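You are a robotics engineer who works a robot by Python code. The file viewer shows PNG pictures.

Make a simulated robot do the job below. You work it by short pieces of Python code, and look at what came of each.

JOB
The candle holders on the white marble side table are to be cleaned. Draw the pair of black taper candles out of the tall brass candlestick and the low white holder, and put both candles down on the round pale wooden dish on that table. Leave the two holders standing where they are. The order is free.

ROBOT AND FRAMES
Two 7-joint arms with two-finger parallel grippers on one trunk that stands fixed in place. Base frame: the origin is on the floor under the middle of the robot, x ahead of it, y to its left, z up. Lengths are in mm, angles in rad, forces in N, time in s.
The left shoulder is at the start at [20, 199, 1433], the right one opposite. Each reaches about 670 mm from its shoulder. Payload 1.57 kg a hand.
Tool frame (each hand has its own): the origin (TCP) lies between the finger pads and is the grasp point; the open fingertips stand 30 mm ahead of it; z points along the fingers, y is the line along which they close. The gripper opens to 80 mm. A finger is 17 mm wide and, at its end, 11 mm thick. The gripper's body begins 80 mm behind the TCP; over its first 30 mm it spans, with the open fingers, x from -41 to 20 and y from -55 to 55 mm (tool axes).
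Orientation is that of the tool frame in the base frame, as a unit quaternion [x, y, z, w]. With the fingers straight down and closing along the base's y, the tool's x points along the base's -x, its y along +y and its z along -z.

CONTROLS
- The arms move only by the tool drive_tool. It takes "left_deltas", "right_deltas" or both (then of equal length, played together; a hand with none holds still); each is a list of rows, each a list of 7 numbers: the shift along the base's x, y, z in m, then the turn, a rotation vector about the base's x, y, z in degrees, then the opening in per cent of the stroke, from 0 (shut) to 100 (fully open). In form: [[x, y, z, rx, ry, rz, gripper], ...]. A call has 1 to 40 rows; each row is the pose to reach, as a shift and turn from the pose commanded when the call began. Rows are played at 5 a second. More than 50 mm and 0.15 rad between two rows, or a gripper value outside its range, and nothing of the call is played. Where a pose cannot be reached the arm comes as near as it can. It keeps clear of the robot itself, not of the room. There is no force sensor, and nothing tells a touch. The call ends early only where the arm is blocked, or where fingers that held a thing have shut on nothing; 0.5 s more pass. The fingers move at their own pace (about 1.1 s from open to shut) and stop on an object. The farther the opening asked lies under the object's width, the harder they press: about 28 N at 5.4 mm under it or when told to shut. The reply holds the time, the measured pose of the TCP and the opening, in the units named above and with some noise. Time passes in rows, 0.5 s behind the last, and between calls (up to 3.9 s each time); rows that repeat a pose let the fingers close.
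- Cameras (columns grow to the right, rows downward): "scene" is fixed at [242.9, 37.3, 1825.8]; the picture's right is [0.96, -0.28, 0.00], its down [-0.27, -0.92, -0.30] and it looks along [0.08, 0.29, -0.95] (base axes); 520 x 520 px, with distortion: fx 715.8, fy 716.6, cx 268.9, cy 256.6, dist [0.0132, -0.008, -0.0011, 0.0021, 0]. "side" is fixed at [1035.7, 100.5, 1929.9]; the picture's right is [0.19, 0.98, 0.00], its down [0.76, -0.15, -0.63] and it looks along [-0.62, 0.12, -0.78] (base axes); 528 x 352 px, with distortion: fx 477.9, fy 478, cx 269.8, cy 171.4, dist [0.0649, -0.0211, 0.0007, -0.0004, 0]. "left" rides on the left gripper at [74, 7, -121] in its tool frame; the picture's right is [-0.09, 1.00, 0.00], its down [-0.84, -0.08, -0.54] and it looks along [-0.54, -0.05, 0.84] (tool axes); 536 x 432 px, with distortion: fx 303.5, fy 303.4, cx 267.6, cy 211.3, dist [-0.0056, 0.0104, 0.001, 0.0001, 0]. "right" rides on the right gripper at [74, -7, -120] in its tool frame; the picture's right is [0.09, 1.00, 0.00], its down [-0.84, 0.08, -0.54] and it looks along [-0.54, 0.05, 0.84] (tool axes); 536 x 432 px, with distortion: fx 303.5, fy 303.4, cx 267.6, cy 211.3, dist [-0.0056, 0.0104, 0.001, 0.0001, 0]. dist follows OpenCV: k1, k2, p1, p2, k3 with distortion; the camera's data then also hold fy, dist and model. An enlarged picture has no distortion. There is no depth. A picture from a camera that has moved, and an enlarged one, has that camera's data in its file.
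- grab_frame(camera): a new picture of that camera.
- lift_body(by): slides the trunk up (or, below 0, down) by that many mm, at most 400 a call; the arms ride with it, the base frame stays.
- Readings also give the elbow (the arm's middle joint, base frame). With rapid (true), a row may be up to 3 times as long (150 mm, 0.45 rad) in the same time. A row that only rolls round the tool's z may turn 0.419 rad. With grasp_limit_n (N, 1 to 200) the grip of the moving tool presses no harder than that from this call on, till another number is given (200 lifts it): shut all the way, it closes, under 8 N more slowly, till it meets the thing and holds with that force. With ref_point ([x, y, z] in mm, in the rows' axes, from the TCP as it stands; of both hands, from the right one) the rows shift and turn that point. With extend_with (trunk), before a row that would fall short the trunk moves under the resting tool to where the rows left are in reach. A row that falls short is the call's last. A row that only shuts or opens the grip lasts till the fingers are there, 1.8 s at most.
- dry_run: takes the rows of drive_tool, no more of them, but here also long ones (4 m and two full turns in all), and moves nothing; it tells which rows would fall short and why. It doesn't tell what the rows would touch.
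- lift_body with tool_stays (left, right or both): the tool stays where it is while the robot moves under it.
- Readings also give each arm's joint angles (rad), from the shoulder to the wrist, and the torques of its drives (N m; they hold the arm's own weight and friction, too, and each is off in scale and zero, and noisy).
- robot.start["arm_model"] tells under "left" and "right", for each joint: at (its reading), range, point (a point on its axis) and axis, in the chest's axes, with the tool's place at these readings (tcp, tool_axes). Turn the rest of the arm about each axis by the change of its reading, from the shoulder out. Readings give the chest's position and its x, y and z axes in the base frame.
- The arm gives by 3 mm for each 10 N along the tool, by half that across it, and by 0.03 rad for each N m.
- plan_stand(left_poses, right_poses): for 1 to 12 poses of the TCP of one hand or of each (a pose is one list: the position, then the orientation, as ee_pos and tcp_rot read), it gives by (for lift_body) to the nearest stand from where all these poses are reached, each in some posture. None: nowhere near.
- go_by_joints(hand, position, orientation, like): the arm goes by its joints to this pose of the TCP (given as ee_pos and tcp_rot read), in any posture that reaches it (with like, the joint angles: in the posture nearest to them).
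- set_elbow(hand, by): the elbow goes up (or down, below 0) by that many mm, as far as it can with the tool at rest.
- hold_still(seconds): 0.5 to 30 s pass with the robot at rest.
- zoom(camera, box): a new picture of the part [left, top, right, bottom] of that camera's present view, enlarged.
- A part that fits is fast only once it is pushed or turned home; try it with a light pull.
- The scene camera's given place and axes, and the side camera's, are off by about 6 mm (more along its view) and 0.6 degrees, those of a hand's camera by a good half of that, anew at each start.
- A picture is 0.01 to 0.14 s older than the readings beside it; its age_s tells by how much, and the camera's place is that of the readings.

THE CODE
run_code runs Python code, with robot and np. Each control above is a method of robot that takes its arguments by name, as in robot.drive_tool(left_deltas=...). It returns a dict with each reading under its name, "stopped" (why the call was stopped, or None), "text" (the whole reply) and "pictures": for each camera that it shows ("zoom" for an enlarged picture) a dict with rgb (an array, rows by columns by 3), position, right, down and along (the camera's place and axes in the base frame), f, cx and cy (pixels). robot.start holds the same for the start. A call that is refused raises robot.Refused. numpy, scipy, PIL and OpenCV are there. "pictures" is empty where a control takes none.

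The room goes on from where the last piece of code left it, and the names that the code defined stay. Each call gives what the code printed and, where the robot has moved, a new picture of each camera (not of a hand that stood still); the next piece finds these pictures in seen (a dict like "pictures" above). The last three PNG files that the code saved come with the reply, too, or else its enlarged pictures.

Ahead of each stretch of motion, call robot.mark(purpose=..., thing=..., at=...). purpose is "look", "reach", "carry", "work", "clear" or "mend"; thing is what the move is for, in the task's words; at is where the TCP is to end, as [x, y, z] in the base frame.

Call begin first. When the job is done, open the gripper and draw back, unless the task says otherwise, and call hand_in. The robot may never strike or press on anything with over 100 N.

Request:
begin()

```text
The code runs in /workdir/runs/start0.
t: 0.0
left_ee_pos: [259.7, 359.2, 1254.2]
left_tcp_rot: [0.0, 1.0, 0.0, -0.001]
left_gripper_width: 80.0
left_joint angles: [0.377, 1.414, -0.138, 2.012, 1.539, -1.852, 0.476]
left_joint torques: [4.48, 6.48, 3.74, -0.42, 0.02, 0.06, -0.02]
left_elbow: [61.4, 435.1, 1405.1]
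right_ee_pos: [349.0, 7.5, 1278.9]
right_tcp_rot: [0.0, 1.0, 0.0, 0.0]
right_gripper_width: 80.0
right_joint angles: [1.522, 0.059, -1.269, 1.351, -1.688, 1.85, -1.874]
right_joint torques: [9.02, -0.31, 4.04, 0.21, 0.09, 0.06, -0.06]
right_elbow: [262.6, -187.6, 1429.4]
trunk travel left (down, up): [-808.0, 432.0]
chest position: [-0.3, 0.2, 1432.7]
chest axes: [[1.0, 0.0, 0.0], [0.0, 1.0, 0.0], [0.0, 0.0, 1.0]]
at 0 s; pictures: scene, right, left, side
```

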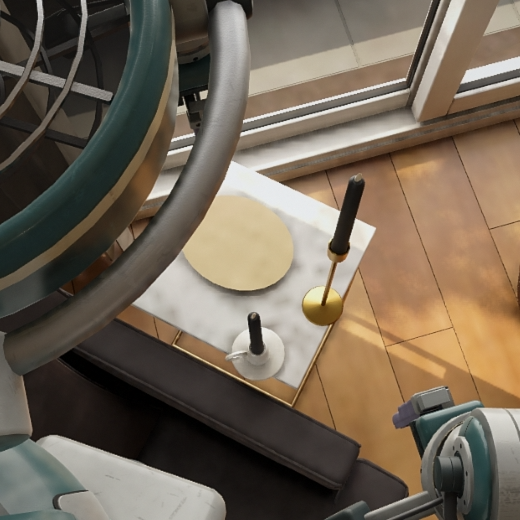

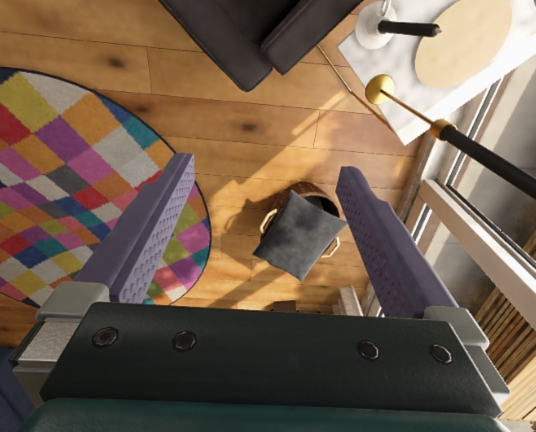

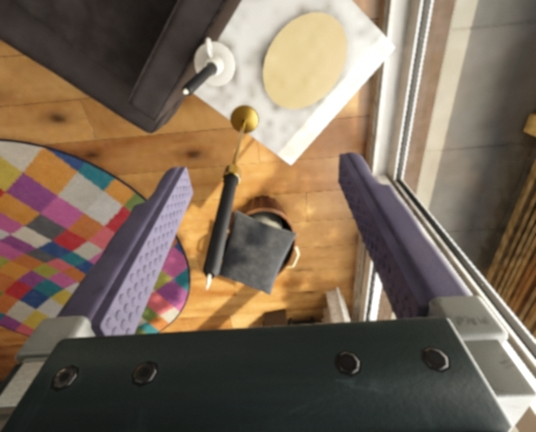

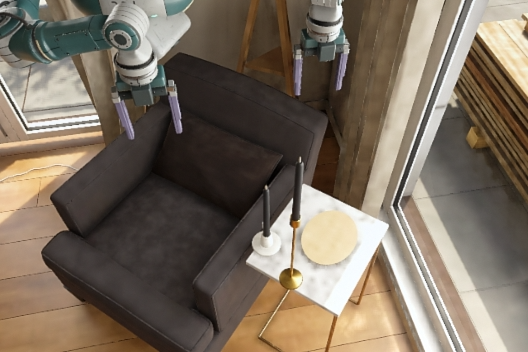

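```python
import numpy as np, cv2
from PIL import Image
S=robot.start
print(S.keys())
for k,p in S['pictures'].items():
    print(k,{a:(b if a!='rgb' else b.shape) for a,b in p.items()})
print(S['arm_model'])
z1=robot.zoom(camera='scene',box=[160,150,400,410])
z2=robot.zoom(camera='side',box=[230,145,400,325])
for n,z in (('z1',z1),('z2',z2)):
    p=z['pictures']['zoom']
    print({a:(b if a!='rgb' else b.shape) for a,b in p.items()})
    Image.fromarray(p['rgb']).save(n+'.png')
```

```text
dict_keys(['stopped', 'text', 't', 'left_ee_pos', 'left_tcp_rot', 'left_gripper_width', 'left_joint angles', 'left_joint torques', 'left_elbow', 'right_ee_pos', 'right_tcp_rot', 'right_gripper_width', 'right_joint angles', 'right_joint torques', 'right_elbow', 'trunk travel left (down, up)', 'chest position', 'chest axes', 'pictures', 'arm_model'])
scene {'position': array([ 242.9,   37.3, 1825.8]), 'right': array([ 0.9605, -0.2781,  0.    ]), 'down': array([-0.2652, -0.9161, -0.3008]), 'along': array([ 0.0837,  0.289 , -0.9537]), 'f': 715.8, 'cx': 268.9, 'cy': 256.6, 'fy': 716.6, 'dist': array([ 0.0132, -0.008 , -0.0011,  0.0021,  0.    ]), 'model': 'radial', 'age_s': 0.115, 'rgb': (520, 520, 3)}
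right {'position': array([ 275.5,    2.5, 1398.6]), 'right': array([-9.130e-02,  9.959e-01,  7.000e-04]), 'down': array([0.8367, 0.0763, 0.5423]), 'along': array([ 0.54  ,  0.05  , -0.8401]), 'f': 303.5, 'cx': 267.6, 'cy': 211.3, 'fy': 303.4, 'dist': array([-0.0056,  0.0104,  0.001 ,  0.0001,  0.    ]), 'model': 'radial', 'age_s': 0.027, 'rgb': (432, 536, 3)}
left {'position': array([ 185.4,  367.3, 1375.6]), 'right': array([ 0.0904,  0.9959, -0.0012]), 'down': array([ 0.8377, -0.0754,  0.541 ]), 'along': array([ 0.5387, -0.0499, -0.841 ]), 'f': 303.5, 'cx': 267.6, 'cy': 211.3, 'fy': 303.4, 'dist': array([-0.0056,  0.0104,  0.001 ,  0.0001,  0.    ]), 'model': 'radial', 'age_s': 0.044, 'rgb': (432, 536, 3)}
side {'position': array([1035.7,  100.5, 1929.9]), 'right': array([0.191 , 0.9816, 0.    ]), 'down': array([ 0.761 , -0.1481, -0.6316]), 'along': array([-0.62  ,  0.1206, -0.7753]), 'f': 477.9, 'cx': 269.8, 'cy': 171.4, 'fy': 478.0, 'dist': array([ 0.0649, -0.0211,  0.0007, -0.0004,  0.    ]), 'model': 'radial', 'age_s': 0.11, 'rgb': (352, 528, 3)}
{'left': {'at': [0.37664, 1.41407, -0.13806, 2.01184, 1.53955, -1.85162, 0.47717], 'range': [[-1.15192, 2.96706], [-0.40143, 2.56563], [-2.56563, 2.56563], [0.03491, 2.51327], [-2.86234, 2.86234], [-2.00713, 2.00713], [-3.00197, 3.00197]], 'point': [[20.0, 137.8, 0.0], [20.0, 198.9, 0.0], [24.1, 269.8, -10.4], [59.2, 434.6, -28.5], [131.7, 426.6, -9.7], [259.9, 360.4, 31.9], [259.9, 360.4, -23.1]], 'axis': [[0.0, -1.0, 0.0], [0.9299, 0.0, 0.3677], [-0.0574, -0.9877, 0.1451], [0.2317, -0.1546, -0.9604], [-0.8537, 0.4411, -0.277], [-0.459, -0.8884, -0.0003], [0.0001, -0.0003, 1.0]], 'slides': [False, False, False, False, False, False, False], 'tcp': [259.9, 360.5, -178.1], 'tool_axes': [[-1.0, -0.0004, 0.0001], [-0.0004, 1.0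, 0.0003], [-0.0001, 0.0003, -1.0]]}, 'right': {'at': [1.52105, 0.05882, -1.26851, 1.35054, -1.68826, 1.85092, -1.87396], 'range': [[-1.15192, 2.96706], [-0.40143, 2.56563], [-2.56563, 2.56563], [0.03491, 2.51327], [-2.86234, 2.86234], [-2.00713, 2.00713], [-3.00197, 3.00197]], 'point': [[20.0, -137.8, 0.0], [20.0, -198.9, 0.0], [91.5, -203.2, -3.6], [260.3, -188.0, -4.1], [305.7, -130.2, 12.4], [348.8, 7.5, 54.0], [348.8, 7.5, -1.0]], 'axis': [[0.0, -1.0, 0.0], [-0.0497, 0.0, -0.9988], [0.997, -0.0587, -0.0496], [0.0299, -0.2972, 0.9543], [0.287, 0.9171, 0.2766], [-0.9544, 0.2986, 0.0001], [-0.0001, 0.0002, -1.0]], 'slides': [False, False, False, False, False, False, False], 'tcp': [348.8, 7.6, -156.0], 'tool_axes': [[-1.0, 0.0001, 0.0001], [0.0001, 1.0, 0.0002], [-0.0001, 0.0002, -1.0]]}}
{'position': array([ 242.9,   37.3, 1825.8]), 'right': array([ 0.9605, -0.2781,  0.    ]), 'down': array([-0.2652, -0.9161, -0.3008]), 'along': array([ 0.0837,  0.289 , -0.9537]), 'f': 1433.5, 'cx': 238.1, 'cy': 213.0, 'age_s': 0.115, 'rgb': (520, 520, 3)}
{'position': array([1035.7,  100.5, 1929.9]), 'right': array([0.191 , 0.9816, 0.    ]), 'down': array([ 0.761 , -0.1481, -0.6316]), 'along': array([-0.62  ,  0.1206, -0.7753]), 'f': 946.4, 'cx': 175.0, 'cy': 52.1, 'age_s': 0.11, 'rgb': (354, 528, 3)}
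at 0 s; pictures: z1.png, z2.png
```

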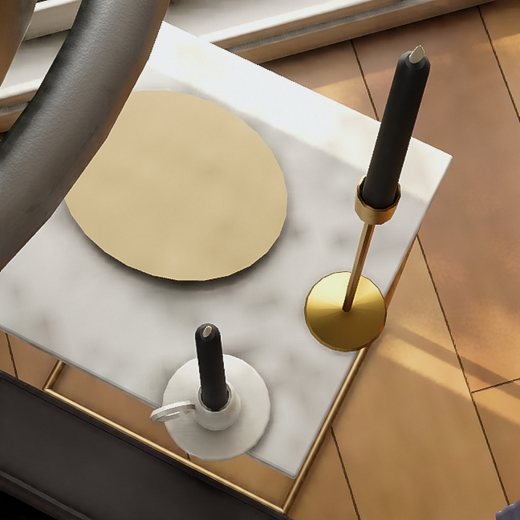

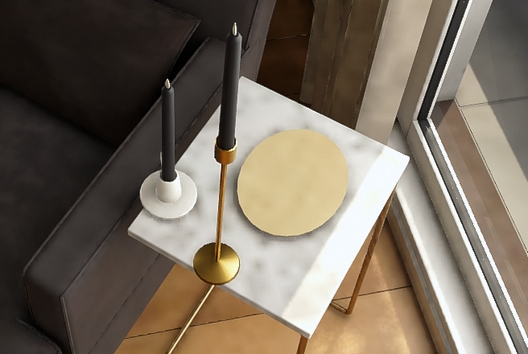

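```python
Z={}
def zm(name,cam,box):
    z=robot.zoom(camera=cam,box=box)['pictures']['zoom']
    Z[name]=z
    Image.fromarray(z['rgb']).save(name+'.png')
    print(name,z['rgb'].shape,z['f'],z['cx'],z['cy'])
    return z
Z['z1']=z1['pictures']['zoom'];Z['z2']=z2['pictures']['zoom']
zm('a','scene',[270,165,400,335])
zm('b','scene',[210,295,300,385])
zm('c','side',[245,150,325,295])
```

```text
a (520, 520, 3) 2192.6 57.8 279.9
b (520, 520, 3) 4132.7 340.3 -221.3
c (354, 528, 3) 1172.1 226.7 52.3
at 0 s; pictures: a.png, b.png, c.png
```

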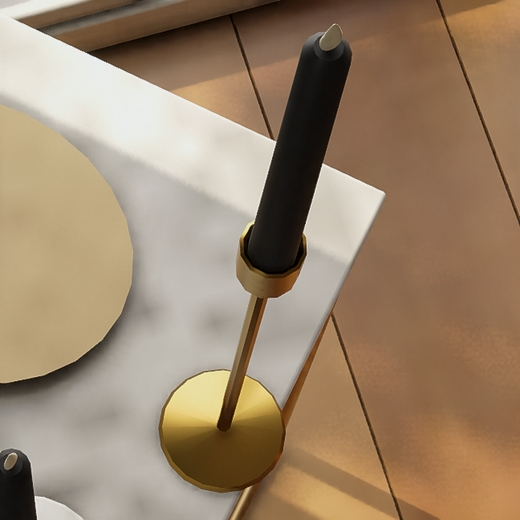

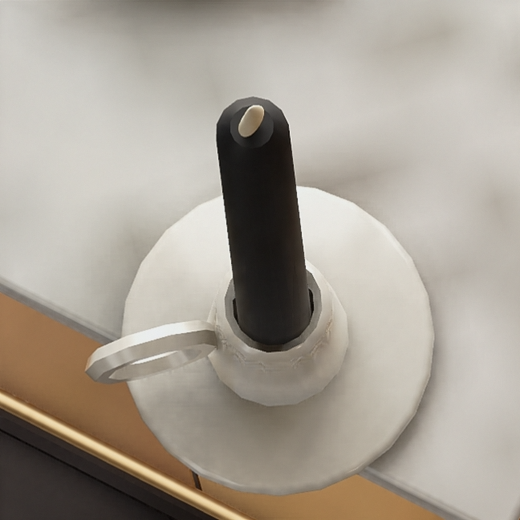

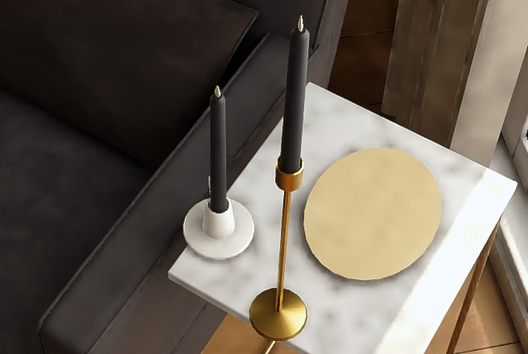

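```python
zm('d','left',[170,0,400,185])
zm('e','left',[160,140,330,300])
zm('f','right',[330,0,536,200])
```

```text
d (434, 536, 3) 706.1 227.4 493.9
e (434, 536, 3) 822.3 329.3 193.6
f (434, 536, 3) 656.8 -56.7 458.3
at 0 s; pictures: d.png, e.png, f.png
```

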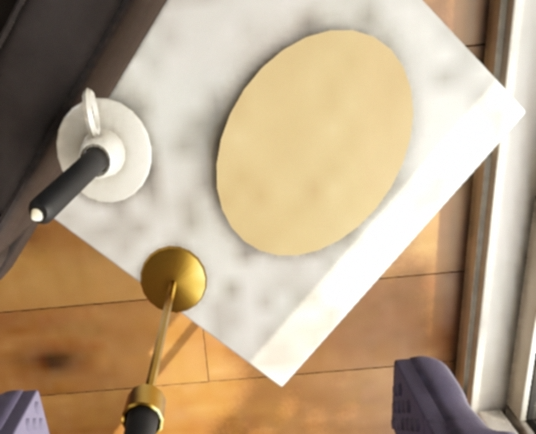

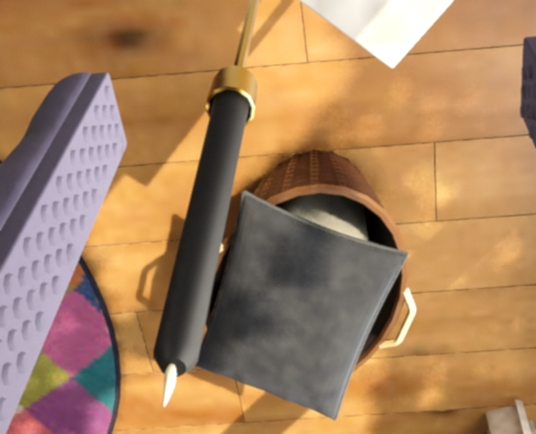

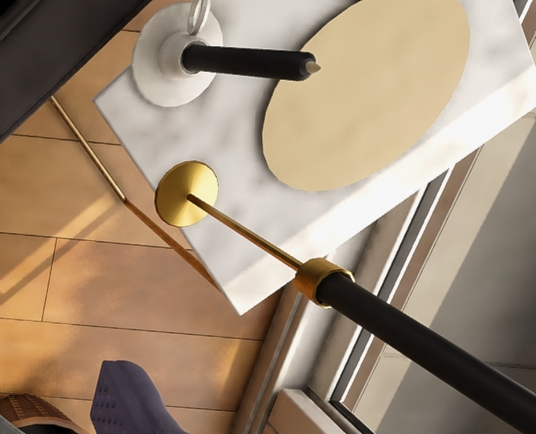

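```python
def ray(p,u,v):
    if 'dist' in p and p.get('dist') is not None:
        K=np.array([[p['f'],0,p['cx']],[0,p['fy'],p['cy']],[0,0,1]])
        x,y=cv2.undistortPoints(np.array([[[u,v]]],float),K,np.array(p['dist']))[0,0]
    else:
        x=(u-p['cx'])/p['f'];y=(v-p['cy'])/p['f']
    d=np.array(p['along'])+x*np.array(p['right'])+y*np.array(p['down'])
    return np.array(p['position'],float),d/np.linalg.norm(d)
def tri(obs):
    A=np.zeros((3,3));b=np.zeros(3);rs=[]
    for n,u,v in obs:
        o,d=ray(Z[n],u,v);M=np.eye(3)-np.outer(d,d);A+=M;b+=M@o;rs.append((o,M))
    X=np.linalg.solve(A,b)
    return X.round(1),[round(float(np.linalg.norm(M@(X-o))),1) for o,M in rs]
def proj(p,X):
    d=np.array(X,float)-p['position'];z=d@p['along'];x=d@p['right']/z;y=d@p['down']/z
    if 'dist' in p:
        k1,k2,p1,p2,k3=p['dist'];r=x*x+y*y;s=1+k1*r+k2*r*r
        x,y=x*s+2*p1*x*y+p2*(r+2*x*x),y*s+p1*(r+2*y*y)+2*p2*x*y
    return np.array([p['f']*x+p['cx'],p.get('fy',p['f'])*y+p['cy']])
def onz(n,u,v,z):
    o,d=ray(Z[n],u,v);return (o+d*(z-o[2])/d[2]).round(1)
pts={
'tall wick tip':[('a',335,24),('c',301,15),('e',166,406)],
'tall wick base':[('a',328,46),('c',300,31),('e',172,367)],
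'tall socket top':[('a',273,248),('c',290,166),('e',231,104),('f',337,289)],
'tall stem base':[('a',223,426),('c',279,309),('d',173,283),('f',190,197)],
'low wick tip':[('b',255,108),('c',217.5,86),('d',35,216),('f',322,68)],
'low wick base':[('b',251,127),('c',218,96),('f',306,66)],
'low socket top':[('b',273,305),('c',219,206),('d',95,160),('f',193,58)],
'corner1 (far +x)':[('a',385,193),('z2',309,337),('d',282,386),('f',241,315)],
'corner2':[('z1',294,477),('z2',128,231),('f',94,99)],
'corner3':[('z2',409,157),('d',525,112)],
}
for k,o in pts.items(): print(k,*tri(o))
```

```text
tall wick tip [ 404.9  289.9 1173.4] [6.2, 2.6, 4.8]
tall wick base [ 405.3  289.8 1153.8] [6.6, 2.1, 5.2]
tall socket top [403.  291.1 942.6] [9.0, 2.6, 7.0, 3.8]
tall stem base [403.1 289.9 627.8] [10.1, 1.9, 7.5, 1.4]
low wick tip [272.9 240.8 919.4] [9.8, 2.1, 7.5, 1.5]
low wick base [276.  239.3 906.2] [5.6, 0.7, 5.2]
low socket top [273.5 239.8 674.8] [9.5, 0.9, 7.9, 1.3]
corner1 (far +x) [538.8 399.6 609.8] [11.0, 5.1, 6.5, 3.7]
corner2 [323.6 166.  618.4] [6.2, 1.3, 6.0]
corner3 [269.5 645.6 604. ] [1.0, 1.0]
at 0 s; pictures: none, as the robot has not moved
```

```python
zm('g','side',[0,0,264,176])
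zm('h','side',[290,195,370,275])
zm('i','side',[270,0,380,110])
```

```text
g (354, 528, 3) 968.6 538.1 344.7
h (354, 528, 3) 2124.2 -2.9 -104.7
i (354, 528, 3) 1553.4 85.2 552.9
at 0 s; pictures: g.png, h.png, i.png
```

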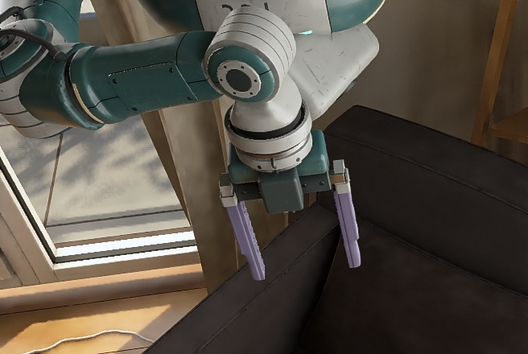

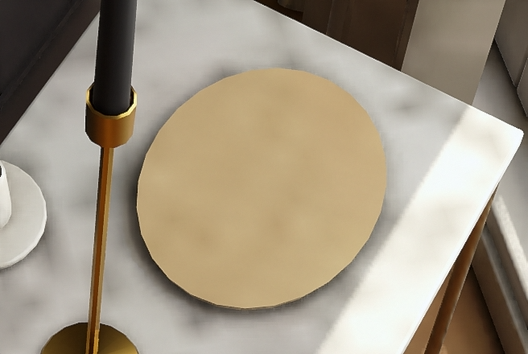

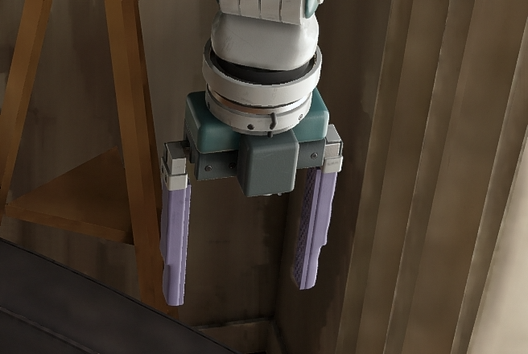

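```python
from scipy.optimize import least_squares
from scipy.spatial.transform import Rotation as R
camof={'a':'scene','b':'scene','z1':'scene','c':'side','z2':'side','g':'side','h':'side','i':'side','d':'left','e':'left','f':'right'}
cams=['scene','side','left','right']
Z0={k:dict(v) for k,v in Z.items()}
def corr(p,dx):
    q=dict(p);Rm=R.from_rotvec(dx[3:]).as_matrix()
    B=np.array([p['right'],p['down'],p['along']]).T
    q['position']=np.array(p['position'])+B@dx[:3]
    B2=B@Rm
    q['right'],q['down'],q['along']=B2.T
    return q
names=list(pts)
X0=np.array([tri(pts[k])[0] for k in names])
sig={'scene':[4,4,7]+[.007]*3,'side':[4,4,7]+[.007]*3,'left':[2.5,2.5,3]+[.005]*3,'right':[2.5,2.5,3]+[.005]*3}
def res(x):
    C={c:x[6*i:6*i+6] for i,c in enumerate(cams)};X=dict(zip(names,x[24:].reshape(-1,3)));r=[]
    for k in names:
        for n,u,v in pts[k]:
            r+=list((proj(corr(Z0[n],C[camof[n]]),X[k])-[u,v])/(Z0[n]['f']/900+0.5))
    for c in cams: r+=list(C[c]/sig[c])
    cs=[X[k][2] for k in names if 'corner' in k]
    r+=list((np.array(cs)-np.mean(cs))/0.7)
    r+=list((X['tall socket top'][:2]-X['tall stem base'][:2])/0.7)
    return np.array(r)
sol=least_squares(res,np.r_[np.zeros(24),X0.ravel()],x_scale='jac')
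C={c:sol.x[6*i:6*i+6] for i,c in enumerate(cams)}
for c in cams: print(c,C[c][:3].round(1),np.degrees(C[c][3:]).round(2))
for k in Z0: Z[k]=corr(Z0[k],C[camof[k]])
for k,o in pts.items(): print(k,*tri(o))
# dish outline
def outline(n,seed):
    im=Z[n]['rgb'];hsv=cv2.cvtColor(cv2.GaussianBlur(im,(3,3),0),cv2.COLOR_RGB2HSV).astype(int)
    s=hsv[seed[1],seed[0]]
    m=((abs(hsv[...,0]-s[0])<5)&(abs(hsv[...,1]-s[1])<35)&(abs(hsv[...,2]-s[2])<45)).astype(np.uint8)
    m=cv2.morphologyEx(m,cv2.MORPH_OPEN,np.ones((5,5),np.uint8))
    _,l=cv2.connectedComponents(m);m=(l==l[seed[1],seed[0]]).astype(np.uint8)
    return max(cv2.findContours(m,cv2.RETR_EXTERNAL,cv2.CHAIN_APPROX_NONE)[0],key=len)[:,0]
OL={'h':outline('h',(260,190)),'d':outline('d',(315,140))}
for z in (605,615,625,635,645):
    for n in OL:
        P=np.array([onz(n,u,v,z) for u,v in OL[n]])[:,:2].astype(np.float32)
        e=cv2.fitEllipse(P);print(z,n,np.round(e[0],1),np.round(e[1],1),round(e[2],1))
```

```text
scene [-3.4  2.  -0.9] [-0.17 -0.47  0.02]
side [ 1.9 -2.6 -1.8] [ 0.    0.01 -0.11]
left [0.6 2.6 2.1] [ 0.01  0.18 -0.15]
right [-0.7 -1.4  0.2] [ 0.19 -0.02  0.28]
tall wick tip [ 400.2  291.6 1174.2] [0.1, 0.5, 0.6]
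tall wick base [ 400.7  291.4 1154.6] [0.9, 0.7, 0.5]
tall socket top [399.7 292.  942.4] [0.6, 0.9, 0.7, 1.6]
tall stem base [399.2 291.3 625.8] [0.7, 1.0, 0.4, 0.6]
low wick tip [269.7 241.6 918.9] [1.0, 0.6, 0.8, 0.2]
low wick base [269.1 241.4 899.9] [0.3, 1.0, 1.1]
low socket top [269.5 240.9 672.9] [0.8, 1.4, 0.8, 0.9]
corner1 (far +x) [534.9 401.3 607.6] [1.1, 2.4, 1.1, 1.1]
corner2 [315.5 168.  606.4] [0.5, 0.3, 0.4]
corner3 [271.  645.6 611.7] [0.1, 0.1]
605 h [273.9 447.3] [170.2 212.3] 47.4
605 d [288.4 443.3] [171.8 215.7] 47.9
615 h [279.6 444.7] [168.9 210.7] 47.4
615 d [287.1 442.3] [169.6 212.9] 47.9
625 h [285.3 442.1] [167.6 209.1] 47.4
625 d [285.8 441.4] [167.4 210.1] 47.9
635 h [291.1 439.5] [166.3 207.5] 47.4
635 d [284.5 440.4] [165.1 207.3] 48.0
645 h [296.8 436.9] [165.  205.9] 47.4
645 d [283.2 439.4] [162.9 204.5] 47.9
at 0 s; pictures: none, as the robot has not moved
```

```python
def zm(name,cam,box):
    z=robot.zoom(camera=cam,box=box)['pictures']['zoom']
    Z0[name]=z;camof[name]=cam;Z[name]=corr(z,C[cam])
    Image.fromarray(z['rgb']).save(name+'.png')
    return Z[name]
zm('j','scene',[0,300,260,520])
zm('k','side',[110,0,230,80])
im=Z['z1']['rgb'].astype(float).mean(2)
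im2=Z['h']['rgb'].astype(float).mean(2)
im3=Z['f']['rgb'].astype(float).mean(2)
im4=Z['d']['rgb'].astype(float).mean(2)
def enh(im,c):
    m=im[c[1]-15:c[1]+15,c[0]-15:c[0]+15].mean()
    o=np.zeros((520,536),np.uint8);e=np.clip((cv2.GaussianBlur(im,(0,0),1.2)-m)*10+128,0,255).astype(np.uint8);o[:e.shape[0],:e.shape[1]]=e;return o[:330]
Image.fromarray(np.vstack([np.hstack([enh(im,(180,190)),enh(im2,(260,190))]),np.hstack([enh(im3,(370,90)),enh(im4,(315,140))])])).save('enh.png')
```

```text
at 0 s; pictures: j.png, k.png, enh.png
```

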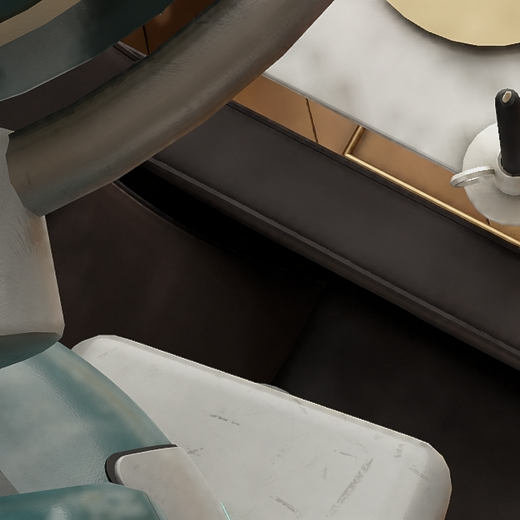

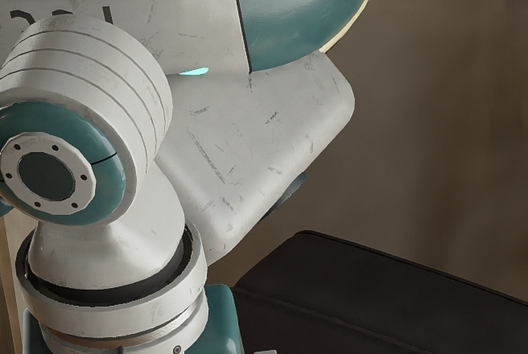

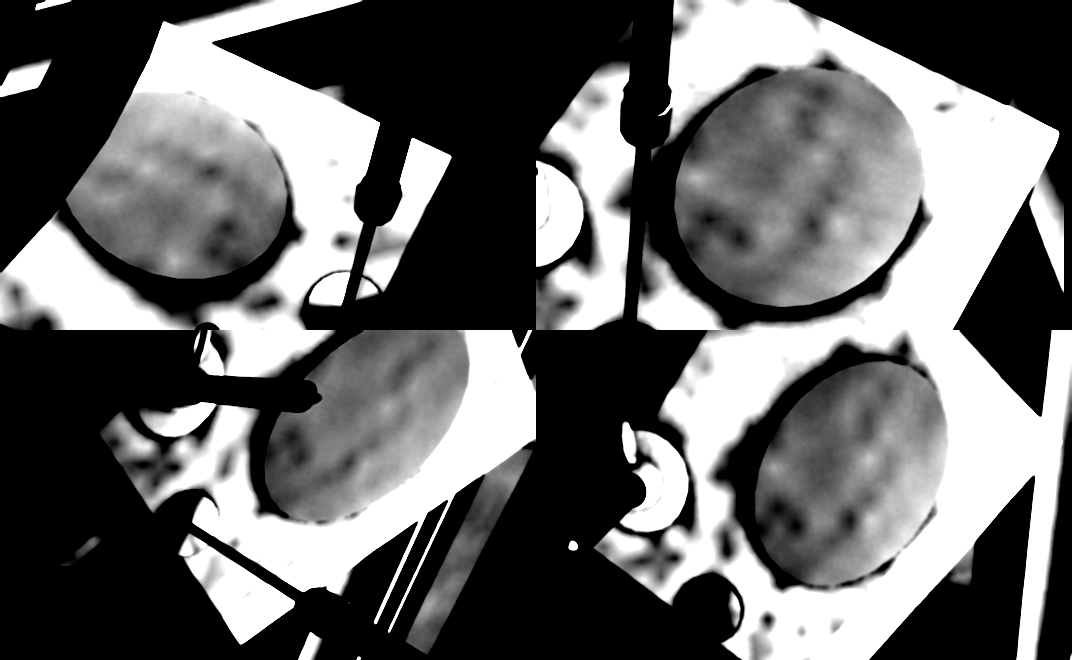

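```python
def projv(p,X):
    d=X-p['position'];z=d@p['along'];return p['f']*(d@p['right'])/z+p['cx'],p['f']*(d@p['down'])/z+p['cy']
DC=np.array([285.5,441.7]);ang=np.radians(-42.4);DL=np.array([np.cos(ang),np.sin(ang)]);DS=np.array([-DL[1],DL[0]])
def rect(n,z):
    a,b=np.meshgrid(np.arange(-125,125,.5),np.arange(100,-100,-.5))
    X=np.dstack([DC[0]+a*DL[0]+b*DS[0],DC[1]+a*DL[1]+b*DS[1],np.full_like(a,z)])
    u,v=projv(Z[n],X)
    return cv2.remap(Z[n]['rgb'].astype(np.float32).mean(2),u.astype(np.float32),v.astype(np.float32),cv2.INTER_LINEAR)
a_,b_=np.meshgrid(np.arange(-125,125,.5),np.arange(100,-100,-.5))
rr=np.sqrt((a_/105)**2+(b_/84)**2)
def hp(im):
    m=(rr<.9).astype(np.float32)
    return (cv2.GaussianBlur(im*m,(0,0),3)/np.maximum(cv2.GaussianBlur(m,(0,0),3),1e-3)-cv2.GaussianBlur(im*m,(0,0),30)/np.maximum(cv2.GaussianBlur(m,(0,0),30),1e-3))*m
ims=[np.clip(hp(rect(n,626))*25+128,0,255).astype(np.uint8) for n in ('z1','h','f','d')]
Image.fromarray(np.vstack([np.hstack(ims[:2]),np.hstack(ims[2:])])).save('rect.png')
for z in range(608,638,3):
    A=hp(rect('h',z));B=hp(rect('d',z));out=[]
    for m in (rr<.4,(rr>.4)&(rr<.75)):
        out.append(round(np.corrcoef(A[m],B[m])[0,1],3))
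    print(z,out)
print('trunk link',tri([('j',95,338),('k',354,97)]),tri([('j',440,460),('k',228,240)]),tri([('j',272,387),('k',290,197)]))
Z['scene']=corr(S['pictures']['scene'],C['scene']);Z['side']=corr(S['pictures']['side'],C['side']);Z['left']=corr(S['pictures']['left'],C['left']);Z['right']=corr(S['pictures']['right'],C['right'])
print('armrest front outer',tri([('scene',359,443),('side',216,294)]))
for z in (700,800,900): print(z,onz('side',178,53,z),onz('side',328,115,z),onz('side',172,92,z),onz('side',295,150,z))
```

```text
608 [np.float64(0.483), np.float64(0.378)]
611 [np.float64(0.582), np.float64(0.52)]
614 [np.float64(0.68), np.float64(0.655)]
617 [np.float64(0.772), np.float64(0.775)]
620 [np.float64(0.851), np.float64(0.867)]
623 [np.float64(0.909), np.float64(0.921)]
626 [np.float64(0.934), np.float64(0.932)]
629 [np.float64(0.92), np.float64(0.899)]
632 [np.float64(0.868), np.float64(0.829)]
635 [np.float64(0.782), np.float64(0.732)]
trunk link (array([  96.5,  107.1, 1320.1]), [0.3, 0.3]) (array([ 200.4,   37.7, 1320.1]), [2.2, 2.2]) (array([ 149.2,   72.5, 1303.8]), [2.9, 2.9])
armrest front outer (array([391.2,  59.7, 582.9]), [4.8, 4.8])
700 [-642.8   41.5  700. ] [-173.   555.4  700. ] [-406.4    1.3  700. ] [-28.  398.1 700. ]
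800 [-506.7   46.4  800. ] [-75.  518.7 800. ] [-289.4    9.5  800. ] [ 58.3 374.2 800. ]
900 [-370.6   51.4  900. ] [ 23. 482. 900.] [-172.5   17.7  900. ] [144.5 350.2 900. ]
at 0 s; pictures: rect.png
```

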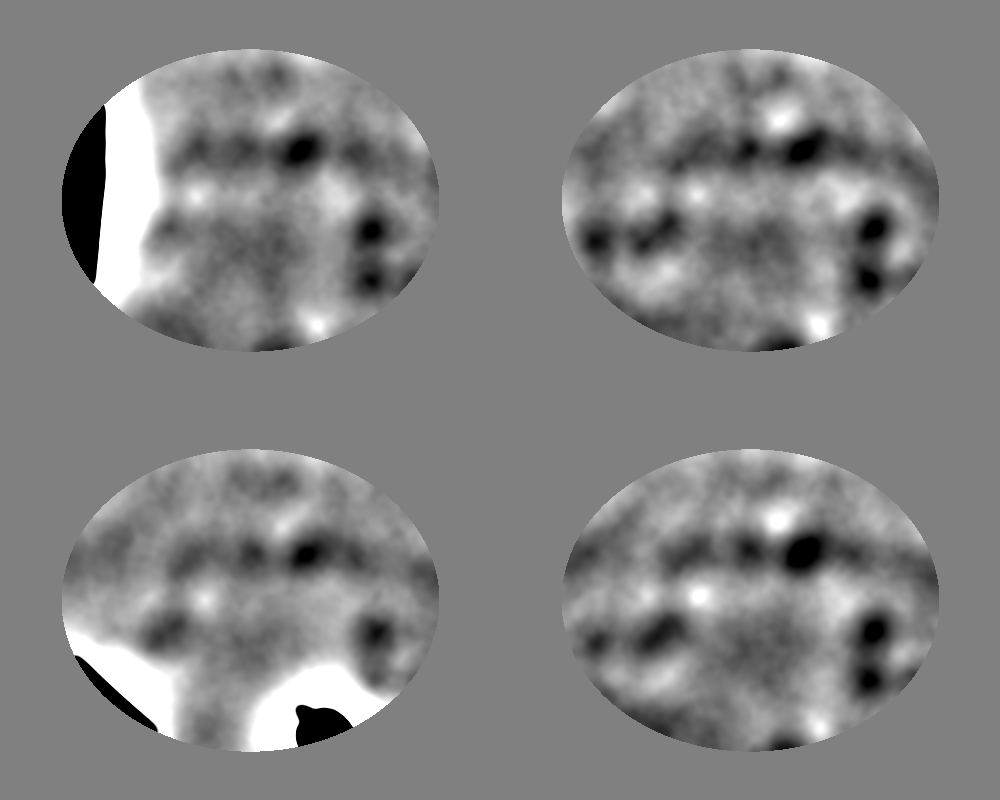

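```python
from scipy.spatial.transform import Slerp
def ori(yaw,pitch):
    # yaw: heading of the fingers when level (deg); pitch 0 = level, 90 = straight down; camera below/behind
    y,p=np.radians([yaw,pitch]);h=np.array([np.cos(y),np.sin(y),0]);up=np.array([0,0,1.])
    z=h*np.cos(p)-up*np.sin(p);yy=np.cross(up,h);x=np.cross(yy,z)
    return R.from_matrix(np.array([x,yy,z]).T)
def rows_from(p0,r0,poses):
    return [list(map(float,np.r_[(np.array(p)-p0)/1000,(r*r0.inv()).as_rotvec(degrees=True),g])) for p,r,g in poses]
p0=np.array(S['left_ee_pos']);r0=R.from_quat(S['left_tcp_rot'])
T=np.array([400.1,291.6]);L=np.array([269.3,241.2])
h=np.r_[DL,0]
off=np.array([0,0,215.])
g=np.r_[T,1040]-23*h
poses=[(g-60*h+off,ori(-42.4,0),70),(g+off,ori(-42.4,0),70),(g+off+[0,0,60],ori(-42.4,0),70),(np.r_[DC+27*DS,1000]+off,ori(-42.4,60),70),(np.r_[DC+27*DS,900]+off,ori(-42.4,90),70),(np.r_[DC+27*DS,659+400],ori(-42.4,90),70)]
print(robot.dry_run(left_deltas=rows_from(p0,r0,poses))['text'])
for yaw in (-42,-60,-75,-90):
    h2=ori(yaw,0).as_matrix()[:,2];g2=np.r_[L,790+400]-23*h2
    ps=poses+[(np.r_[DC+27*DS,720+400],ori(-42.4,90),70),(g2-60*h2,ori(yaw,0),70),(g2,ori(yaw,0),70),(g2+[0,0,60],ori(yaw,0),70),(np.r_[DC-27*DS,720+400],ori(-42.4,90),70),(np.r_[DC-27*DS,659+400],ori(-42.4,90),70)]
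    print(yaw,robot.dry_run(left_deltas=rows_from(p0,r0,ps))['text'])
```

```text
every row is in reach
-42 every row is in reach
-60 every row is in reach
-75 every row is in reach
-90 left hand would fall short: row 8, 9 (row 8: joint 6 at its end (1 is at the shoulder); short by 35.0 mm and 0.401 rad; another posture of the arm reaches the last pose; with extend_with the robot looks for a place from which the rows are in reach)
at 0 s; pictures: scene, side
```

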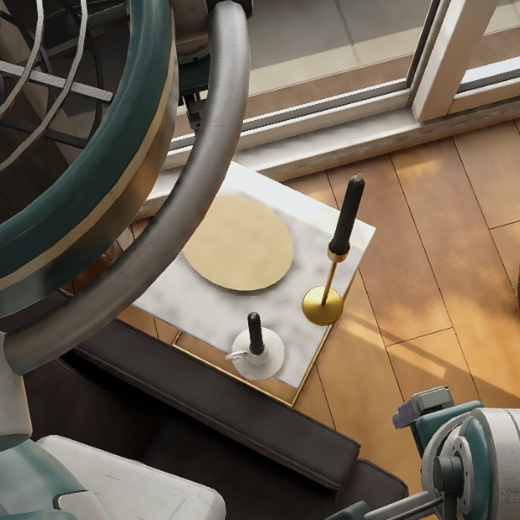

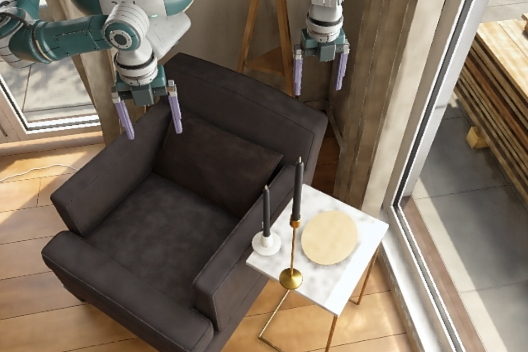

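```python
robot.mark(purpose='reach',thing='black taper candle in the tall brass candlestick',at=[float(x) for x in g])
r=robot.lift_body(by=-215)
print(r['text'])
```

```text
t: 3.4
left_ee_pos: [259.3, 360.2, 1040.8]
left_tcp_rot: [0.0, 1.0, 0.0, -0.001]
left_gripper_width: 80.0
left_joint angles: [0.365, 1.407, -0.126, 2.011, 1.532, -1.855, 0.476]
left_joint torques: [3.95, 6.04, 3.56, -0.35, -0.04, 0.14, -0.02]
left_elbow: [60.4, 435.0, 1192.1]
right_ee_pos: [348.7, 7.8, 1063.5]
right_tcp_rot: [0.0, 1.0, 0.0, 0.0]
right_gripper_width: 80.0
right_joint angles: [1.515, 0.059, -1.265, 1.351, -1.695, 1.852, -1.876]
right_joint torques: [8.59, -0.19, 3.83, 0.26, 0.07, -0.03, -0.07]
right_elbow: [260.7, -189.2, 1214.6]
trunk travel left (down, up): [-593.0, 647.0]
chest position: [-1.1, 0.0, 1220.3]
chest axes: [[1.0, 0.0, 0.0], [0.0, 1.0, 0.0], [0.0, 0.0, 1.0]]
at 3 s; pictures: scene, right, left, side
```

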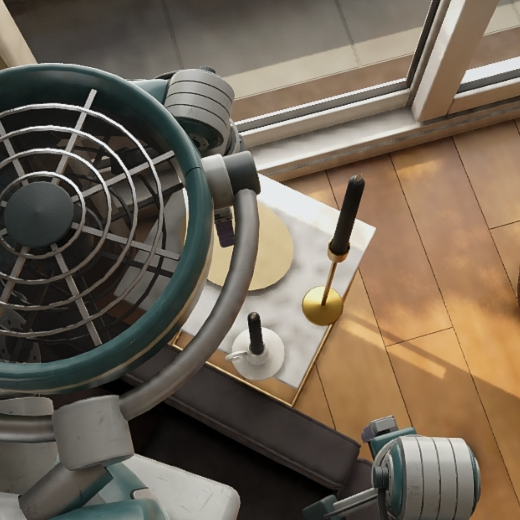

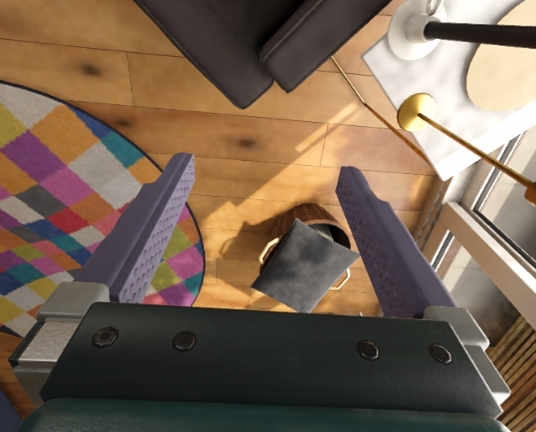

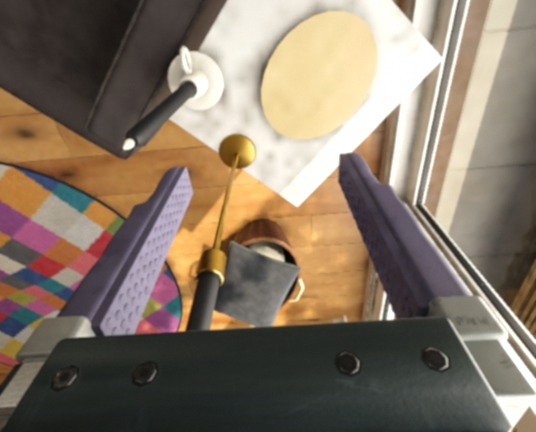

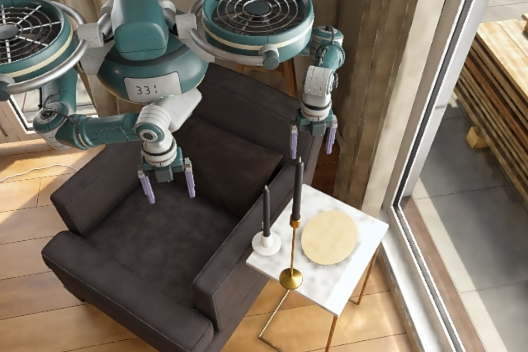

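```python
cur={'p':np.array(r['left_ee_pos']),'r':R.from_quat(r['left_tcp_rot']),'g':100.}
def ease(n):
    t=np.arange(1,n+1)/n;return t*t*(3-2*t)
def seg(a,b,n,s=None):
    s=ease(n) if s is None else s
    sl=Slerp([0,1],R.concatenate([a[1],b[1]]))
    return [(np.array(a[0])+(np.array(b[0])-np.array(a[0]))*k,sl(k),a[2]+(b[2]-a[2])*k) for k in s]
def here(): return (cur['p'].copy(),cur['r'],cur['g'])
def steps(poses):
    q=[here()]+poses
    return max(np.linalg.norm(b[0]-a[0]) for a,b in zip(q,q[1:])),max((b[1]*a[1].inv()).magnitude() for a,b in zip(q,q[1:]))
def play(poses,**kw):
    global r
    r=robot.drive_tool(left_deltas=rows_from(cur['p'],cur['r'],poses),**kw)
    cur['p'],cur['r'],cur['g']=np.array(poses[-1][0],float),poses[-1][1],poses[-1][2]
    print('stopped',r['stopped'],'t',r['t']);
    for k in ('left_ee_pos','left_gripper_width','left_joint angles','left_joint torques','left_elbow','chest position'): print(k,r[k])
    print('err',(np.array(r['left_ee_pos'])-cur['p']).round(1),(R.from_quat(r['left_tcp_rot'])*cur['r'].inv()).as_rotvec(degrees=True).round(2))
    return r
Z0['left1']=seen['left'];camof['left1']='left';Z['left1']=corr(seen['left'],C['left'])
zm('l1','left',[110,0,450,300])
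g=np.r_[T,1030]-23*h
P=seg(here(),(g-60*h,ori(-42.4,0),70),19)
print(steps(P))
robot.mark(purpose='reach',thing='black taper candle in the tall brass candlestick',at=[float(x) for x in g])
play(P);
```

```text
(np.float64(6.406717089464394), 0.13437827948975897)
stopped None t 9.2
left_ee_pos [339.0, 348.5, 1030.0]
left_gripper_width 57.2
left_joint angles [2.911, 2.452, -2.567, 1.426, 2.262, -1.269, -1.536]
left_joint torques [2.4, -6.31, 2.57, 2.27, 0.76, 0.18, 0.01]
left_elbow [-2.1, 362.8, 1043.8]
chest position [0.5, 0.4, 1216.6]
err [0.2 0.9 0. ] [ 0.02 -0.18  0.02]
at 9 s; pictures: scene, left, side, l1.png
```

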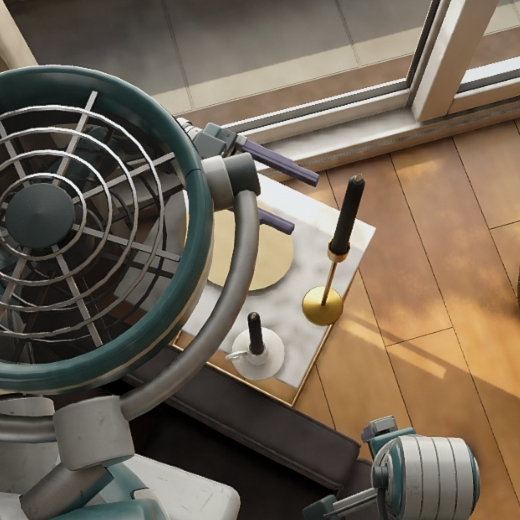

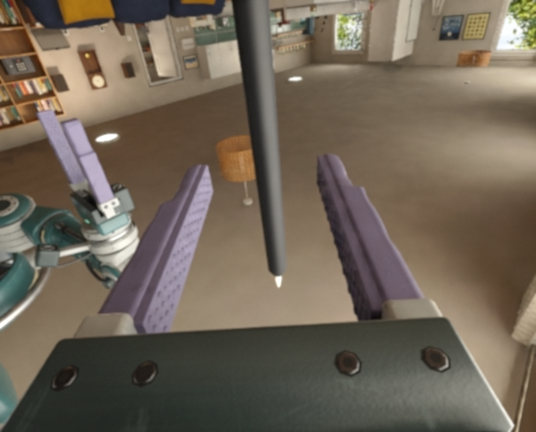

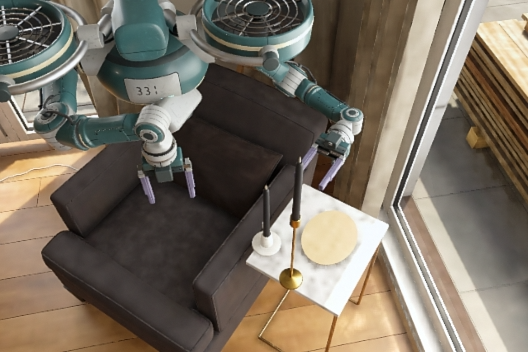

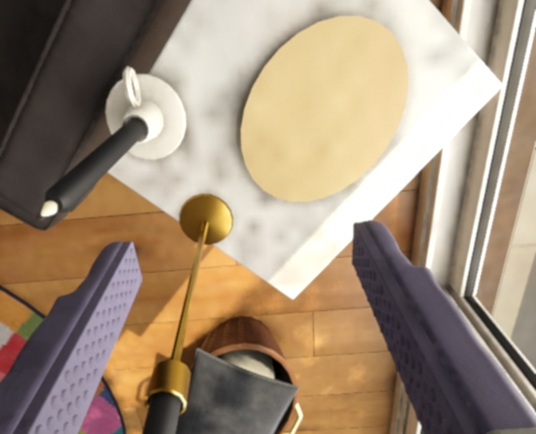

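```python
r_pre=r
zm('l2','left',[180,130,360,300])
zm('s2','scene',[250,130,390,270])
zm('d2','side',[275,125,365,235])
```

```text
at 9 s; pictures: l2.png, s2.png, d2.png
```

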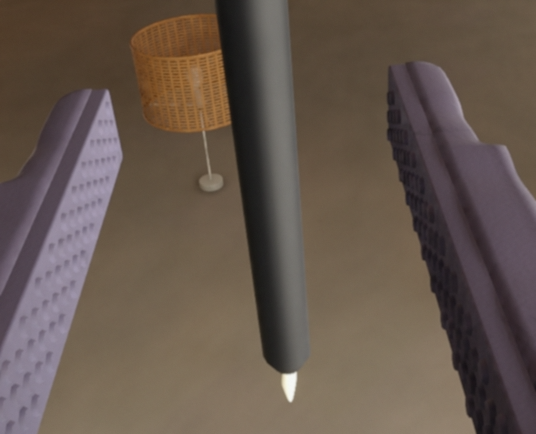

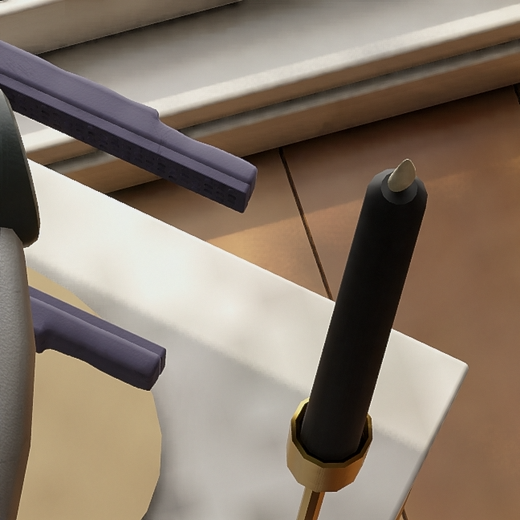

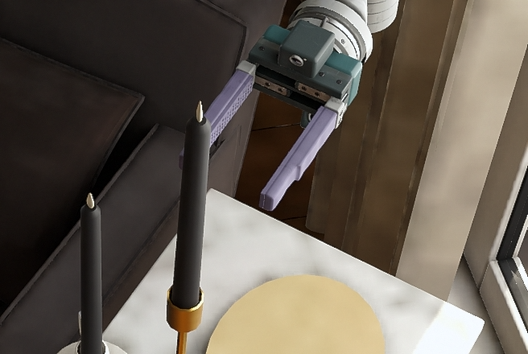

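```python
def tool2base(rd,v): return np.array(rd['left_ee_pos'])+R.from_quat(rd['left_tcp_rot']).apply(v)
for n in ('l2','s2','d2'):
    print(n,[proj(Z[n],tool2base(r_pre,[sx*7,sy*28.6,30])).round(0) for sy in (1,-1) for sx in (1,-1)],'wick',proj(Z[n],[400.2,291.6,1174.2]).round(0))
pts['tall wick tip']+=[('l2',290,402),('s2',409,158),('d2',199,100)]
pts['tall wick base']+=[('d2',199,121)]
pts['low wick tip']+=[('l1',44,214),('d2',89,192)]
pts['low wick base']+=[('d2',90,206)]
pts['tall stem base']+=[('l1',206,223)]
pts['corner1 (far +x)']+=[('l1',293,299),('s2',467,365)]
pts['corner3']+=[('l1',501,86),('d2',485,321)]
pts['tall socket top']+=[('l1',167,403),('d2',185,297)]
pts['low socket top']+=[('l1',137,128)]
pts['f+ lo']=[('l2',389,66),('s2',243,213)]
pts['f+ hi']=[('l2',389,137),('s2',250,184)]
pts['f- lo']=[('l2',108,90),('s2',163,371)]
pts['f- hi']=[('l2',122,158),('s2',166,349)]
fing={'f+ lo':(1,1),'f+ hi':(-1,1),'f- lo':(1,-1),'f- hi':(-1,-1)}
names=list(pts);X0=np.array([tri(pts[k])[0] for k in names])
def res2(x):
    X=dict(zip(names,x[24:].reshape(-1,3)))
    m=np.mean([X[k] for k in fing],0)
    return np.r_[res(x),(m-tool2base(r_pre,[0,0,29.7]))/0.5]
sol=least_squares(res2,np.r_[np.concatenate([C[c] for c in cams]),X0.ravel()],x_scale='jac',loss='soft_l1')
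C={c:sol.x[6*i:6*i+6] for i,c in enumerate(cams)}
for c in cams: print(c,C[c][:3].round(1),np.degrees(C[c][3:]).round(2))
for k in Z0: Z[k]=corr(Z0[k],C[camof[k]])
for k,o in pts.items():
    X,e=tri(o);print(k,X,e,R.from_quat(r_pre['left_tcp_rot']).inv().apply(X-r_pre['left_ee_pos']).round(1) if k[0]=='f' or 'tall' in k else '')
OL['l1']=outline('l1',(325,110))
for z in (622,625,628):
    for n in OL:
        P=np.array([onz(n,u,v,z) for u,v in OL[n]])[:,:2].astype(np.float32)
        e=cv2.fitEllipse(P);print(z,n,np.round(e[0],1),np.round(e[1],1),round(e[2],1))
ps=[(g,ori(-42.4,0),70),(g+[0,0,60],ori(-42.4,0),70),(np.r_[DC+27*DS-30*DL,1040],ori(-42.4,30),70),(np.r_[DC+27*DS,900],ori(-42.4,90),70),(np.r_[DC+27*DS,659+185],ori(-42.4,90),70)]
print(robot.dry_run(left_deltas=rows_from(cur['p'],cur['r'],ps))['text'])
```

```text
l2 [array([395.,  62.]), array([394., 123.]), array([120.,  84.]), array([132., 143.])] wick [293. 395.]
s2 [array([241., 208.]), array([243., 191.]), array([165., 356.]), array([166., 341.])] wick [407. 159.]
d2 [array([260., 204.]), array([262., 192.]), array([193., 172.]), array([194., 160.])] wick [201. 101.]
scene [-6.5  2.6  2.8] [ 0.04 -0.32  0.06]
side [ 2.7 -4.5  1.9] [-0.01  0.09 -0.14]
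left [1.8 0.2 0.2] [-0.27  0.28 -0.11]
right [ 0.6 -1.4 -1.7] [0.08 0.12 0.45]
tall wick tip [ 399.1  293.3 1175.2] [0.2, 0.1, 0.5, 0.2, 0.5, 0.7] [-1.45e+02  1.00e-01  8.19e+01]
tall wick base [ 399.6  293.4 1155.2] [0.9, 0.4, 0.8, 0.2] [-125.     0.4   82.2]
tall socket top [399.3 294.3 945.5] [0.7, 1.3, 1.7, 1.8, 1.2, 0.6] [84.7  0.4 80.9]
tall stem base [399.4 294.7 629.8] [0.8, 0.6, 0.3, 0.4, 1.2] [400.4   0.   80. ]
low wick tip [269.2 244.3 921.8] [1.5, 0.3, 1.3, 0.4, 0.3, 1.5] 
low wick base [269.1 244.1 903.2] [0.3, 0.8, 1.1, 0.7] 
low socket top [270.1 244.5 676.2] [0.4, 0.9, 1.3, 0.7, 0.9] 
corner1 (far +x) [534.6 404.  613.4] [0.7, 3.2, 0.6, 1.1, 1.2, 0.7] 
corner2 [315.9 171.8 610.7] [0.6, 0.1, 0.7] 
corner3 [272.  647.5 615.2] [0.7, 0.6, 0.9, 1.3] 
f+ lo [ 380.3  350.5 1021.8] [0.2, 0.2] [ 8.3 29.3 29.1]
f+ hi [ 381.7  351.  1039.5] [1.6, 1.6] [-9.4 30.7 29.9]
f- lo [ 340.3  306.3 1021.6] [0.8, 0.8] [  8.4 -30.3  29.4]
f- hi [ 340.6  306.9 1038.1] [0.0, 0.0] [ -8.1 -29.6  29.2]
622 h [281.9 446.2] [167.7 209.4] 47.3
622 d [287.2 444.3] [168.3 211.2] 48.1
622 l1 [287.9 445.2] [168.9 212.2] 48.4
625 h [283.6 445.4] [167.3 208.9] 47.3
625 d [286.8 444. ] [167.7 210.4] 48.1
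625 l1 [287.4 444.8] [167.9 211. ] 48.4
628 h [285.3 444.6] [167.  208.4] 47.3
628 d [286.4 443.7] [167.  209.5] 48.0
628 l1 [286.8 444.4] [167.  209.8] 48.4
left hand would fall short: row 1, 2 (row 1: joint 1, 3 at its end (1 is at the shoulder); short by 49.0 mm and 0.0 rad; another posture of the arm reaches the last pose; with extend_with the robot looks for a place from which the rows are in reach)
at 9 s; pictures: scene, side
```

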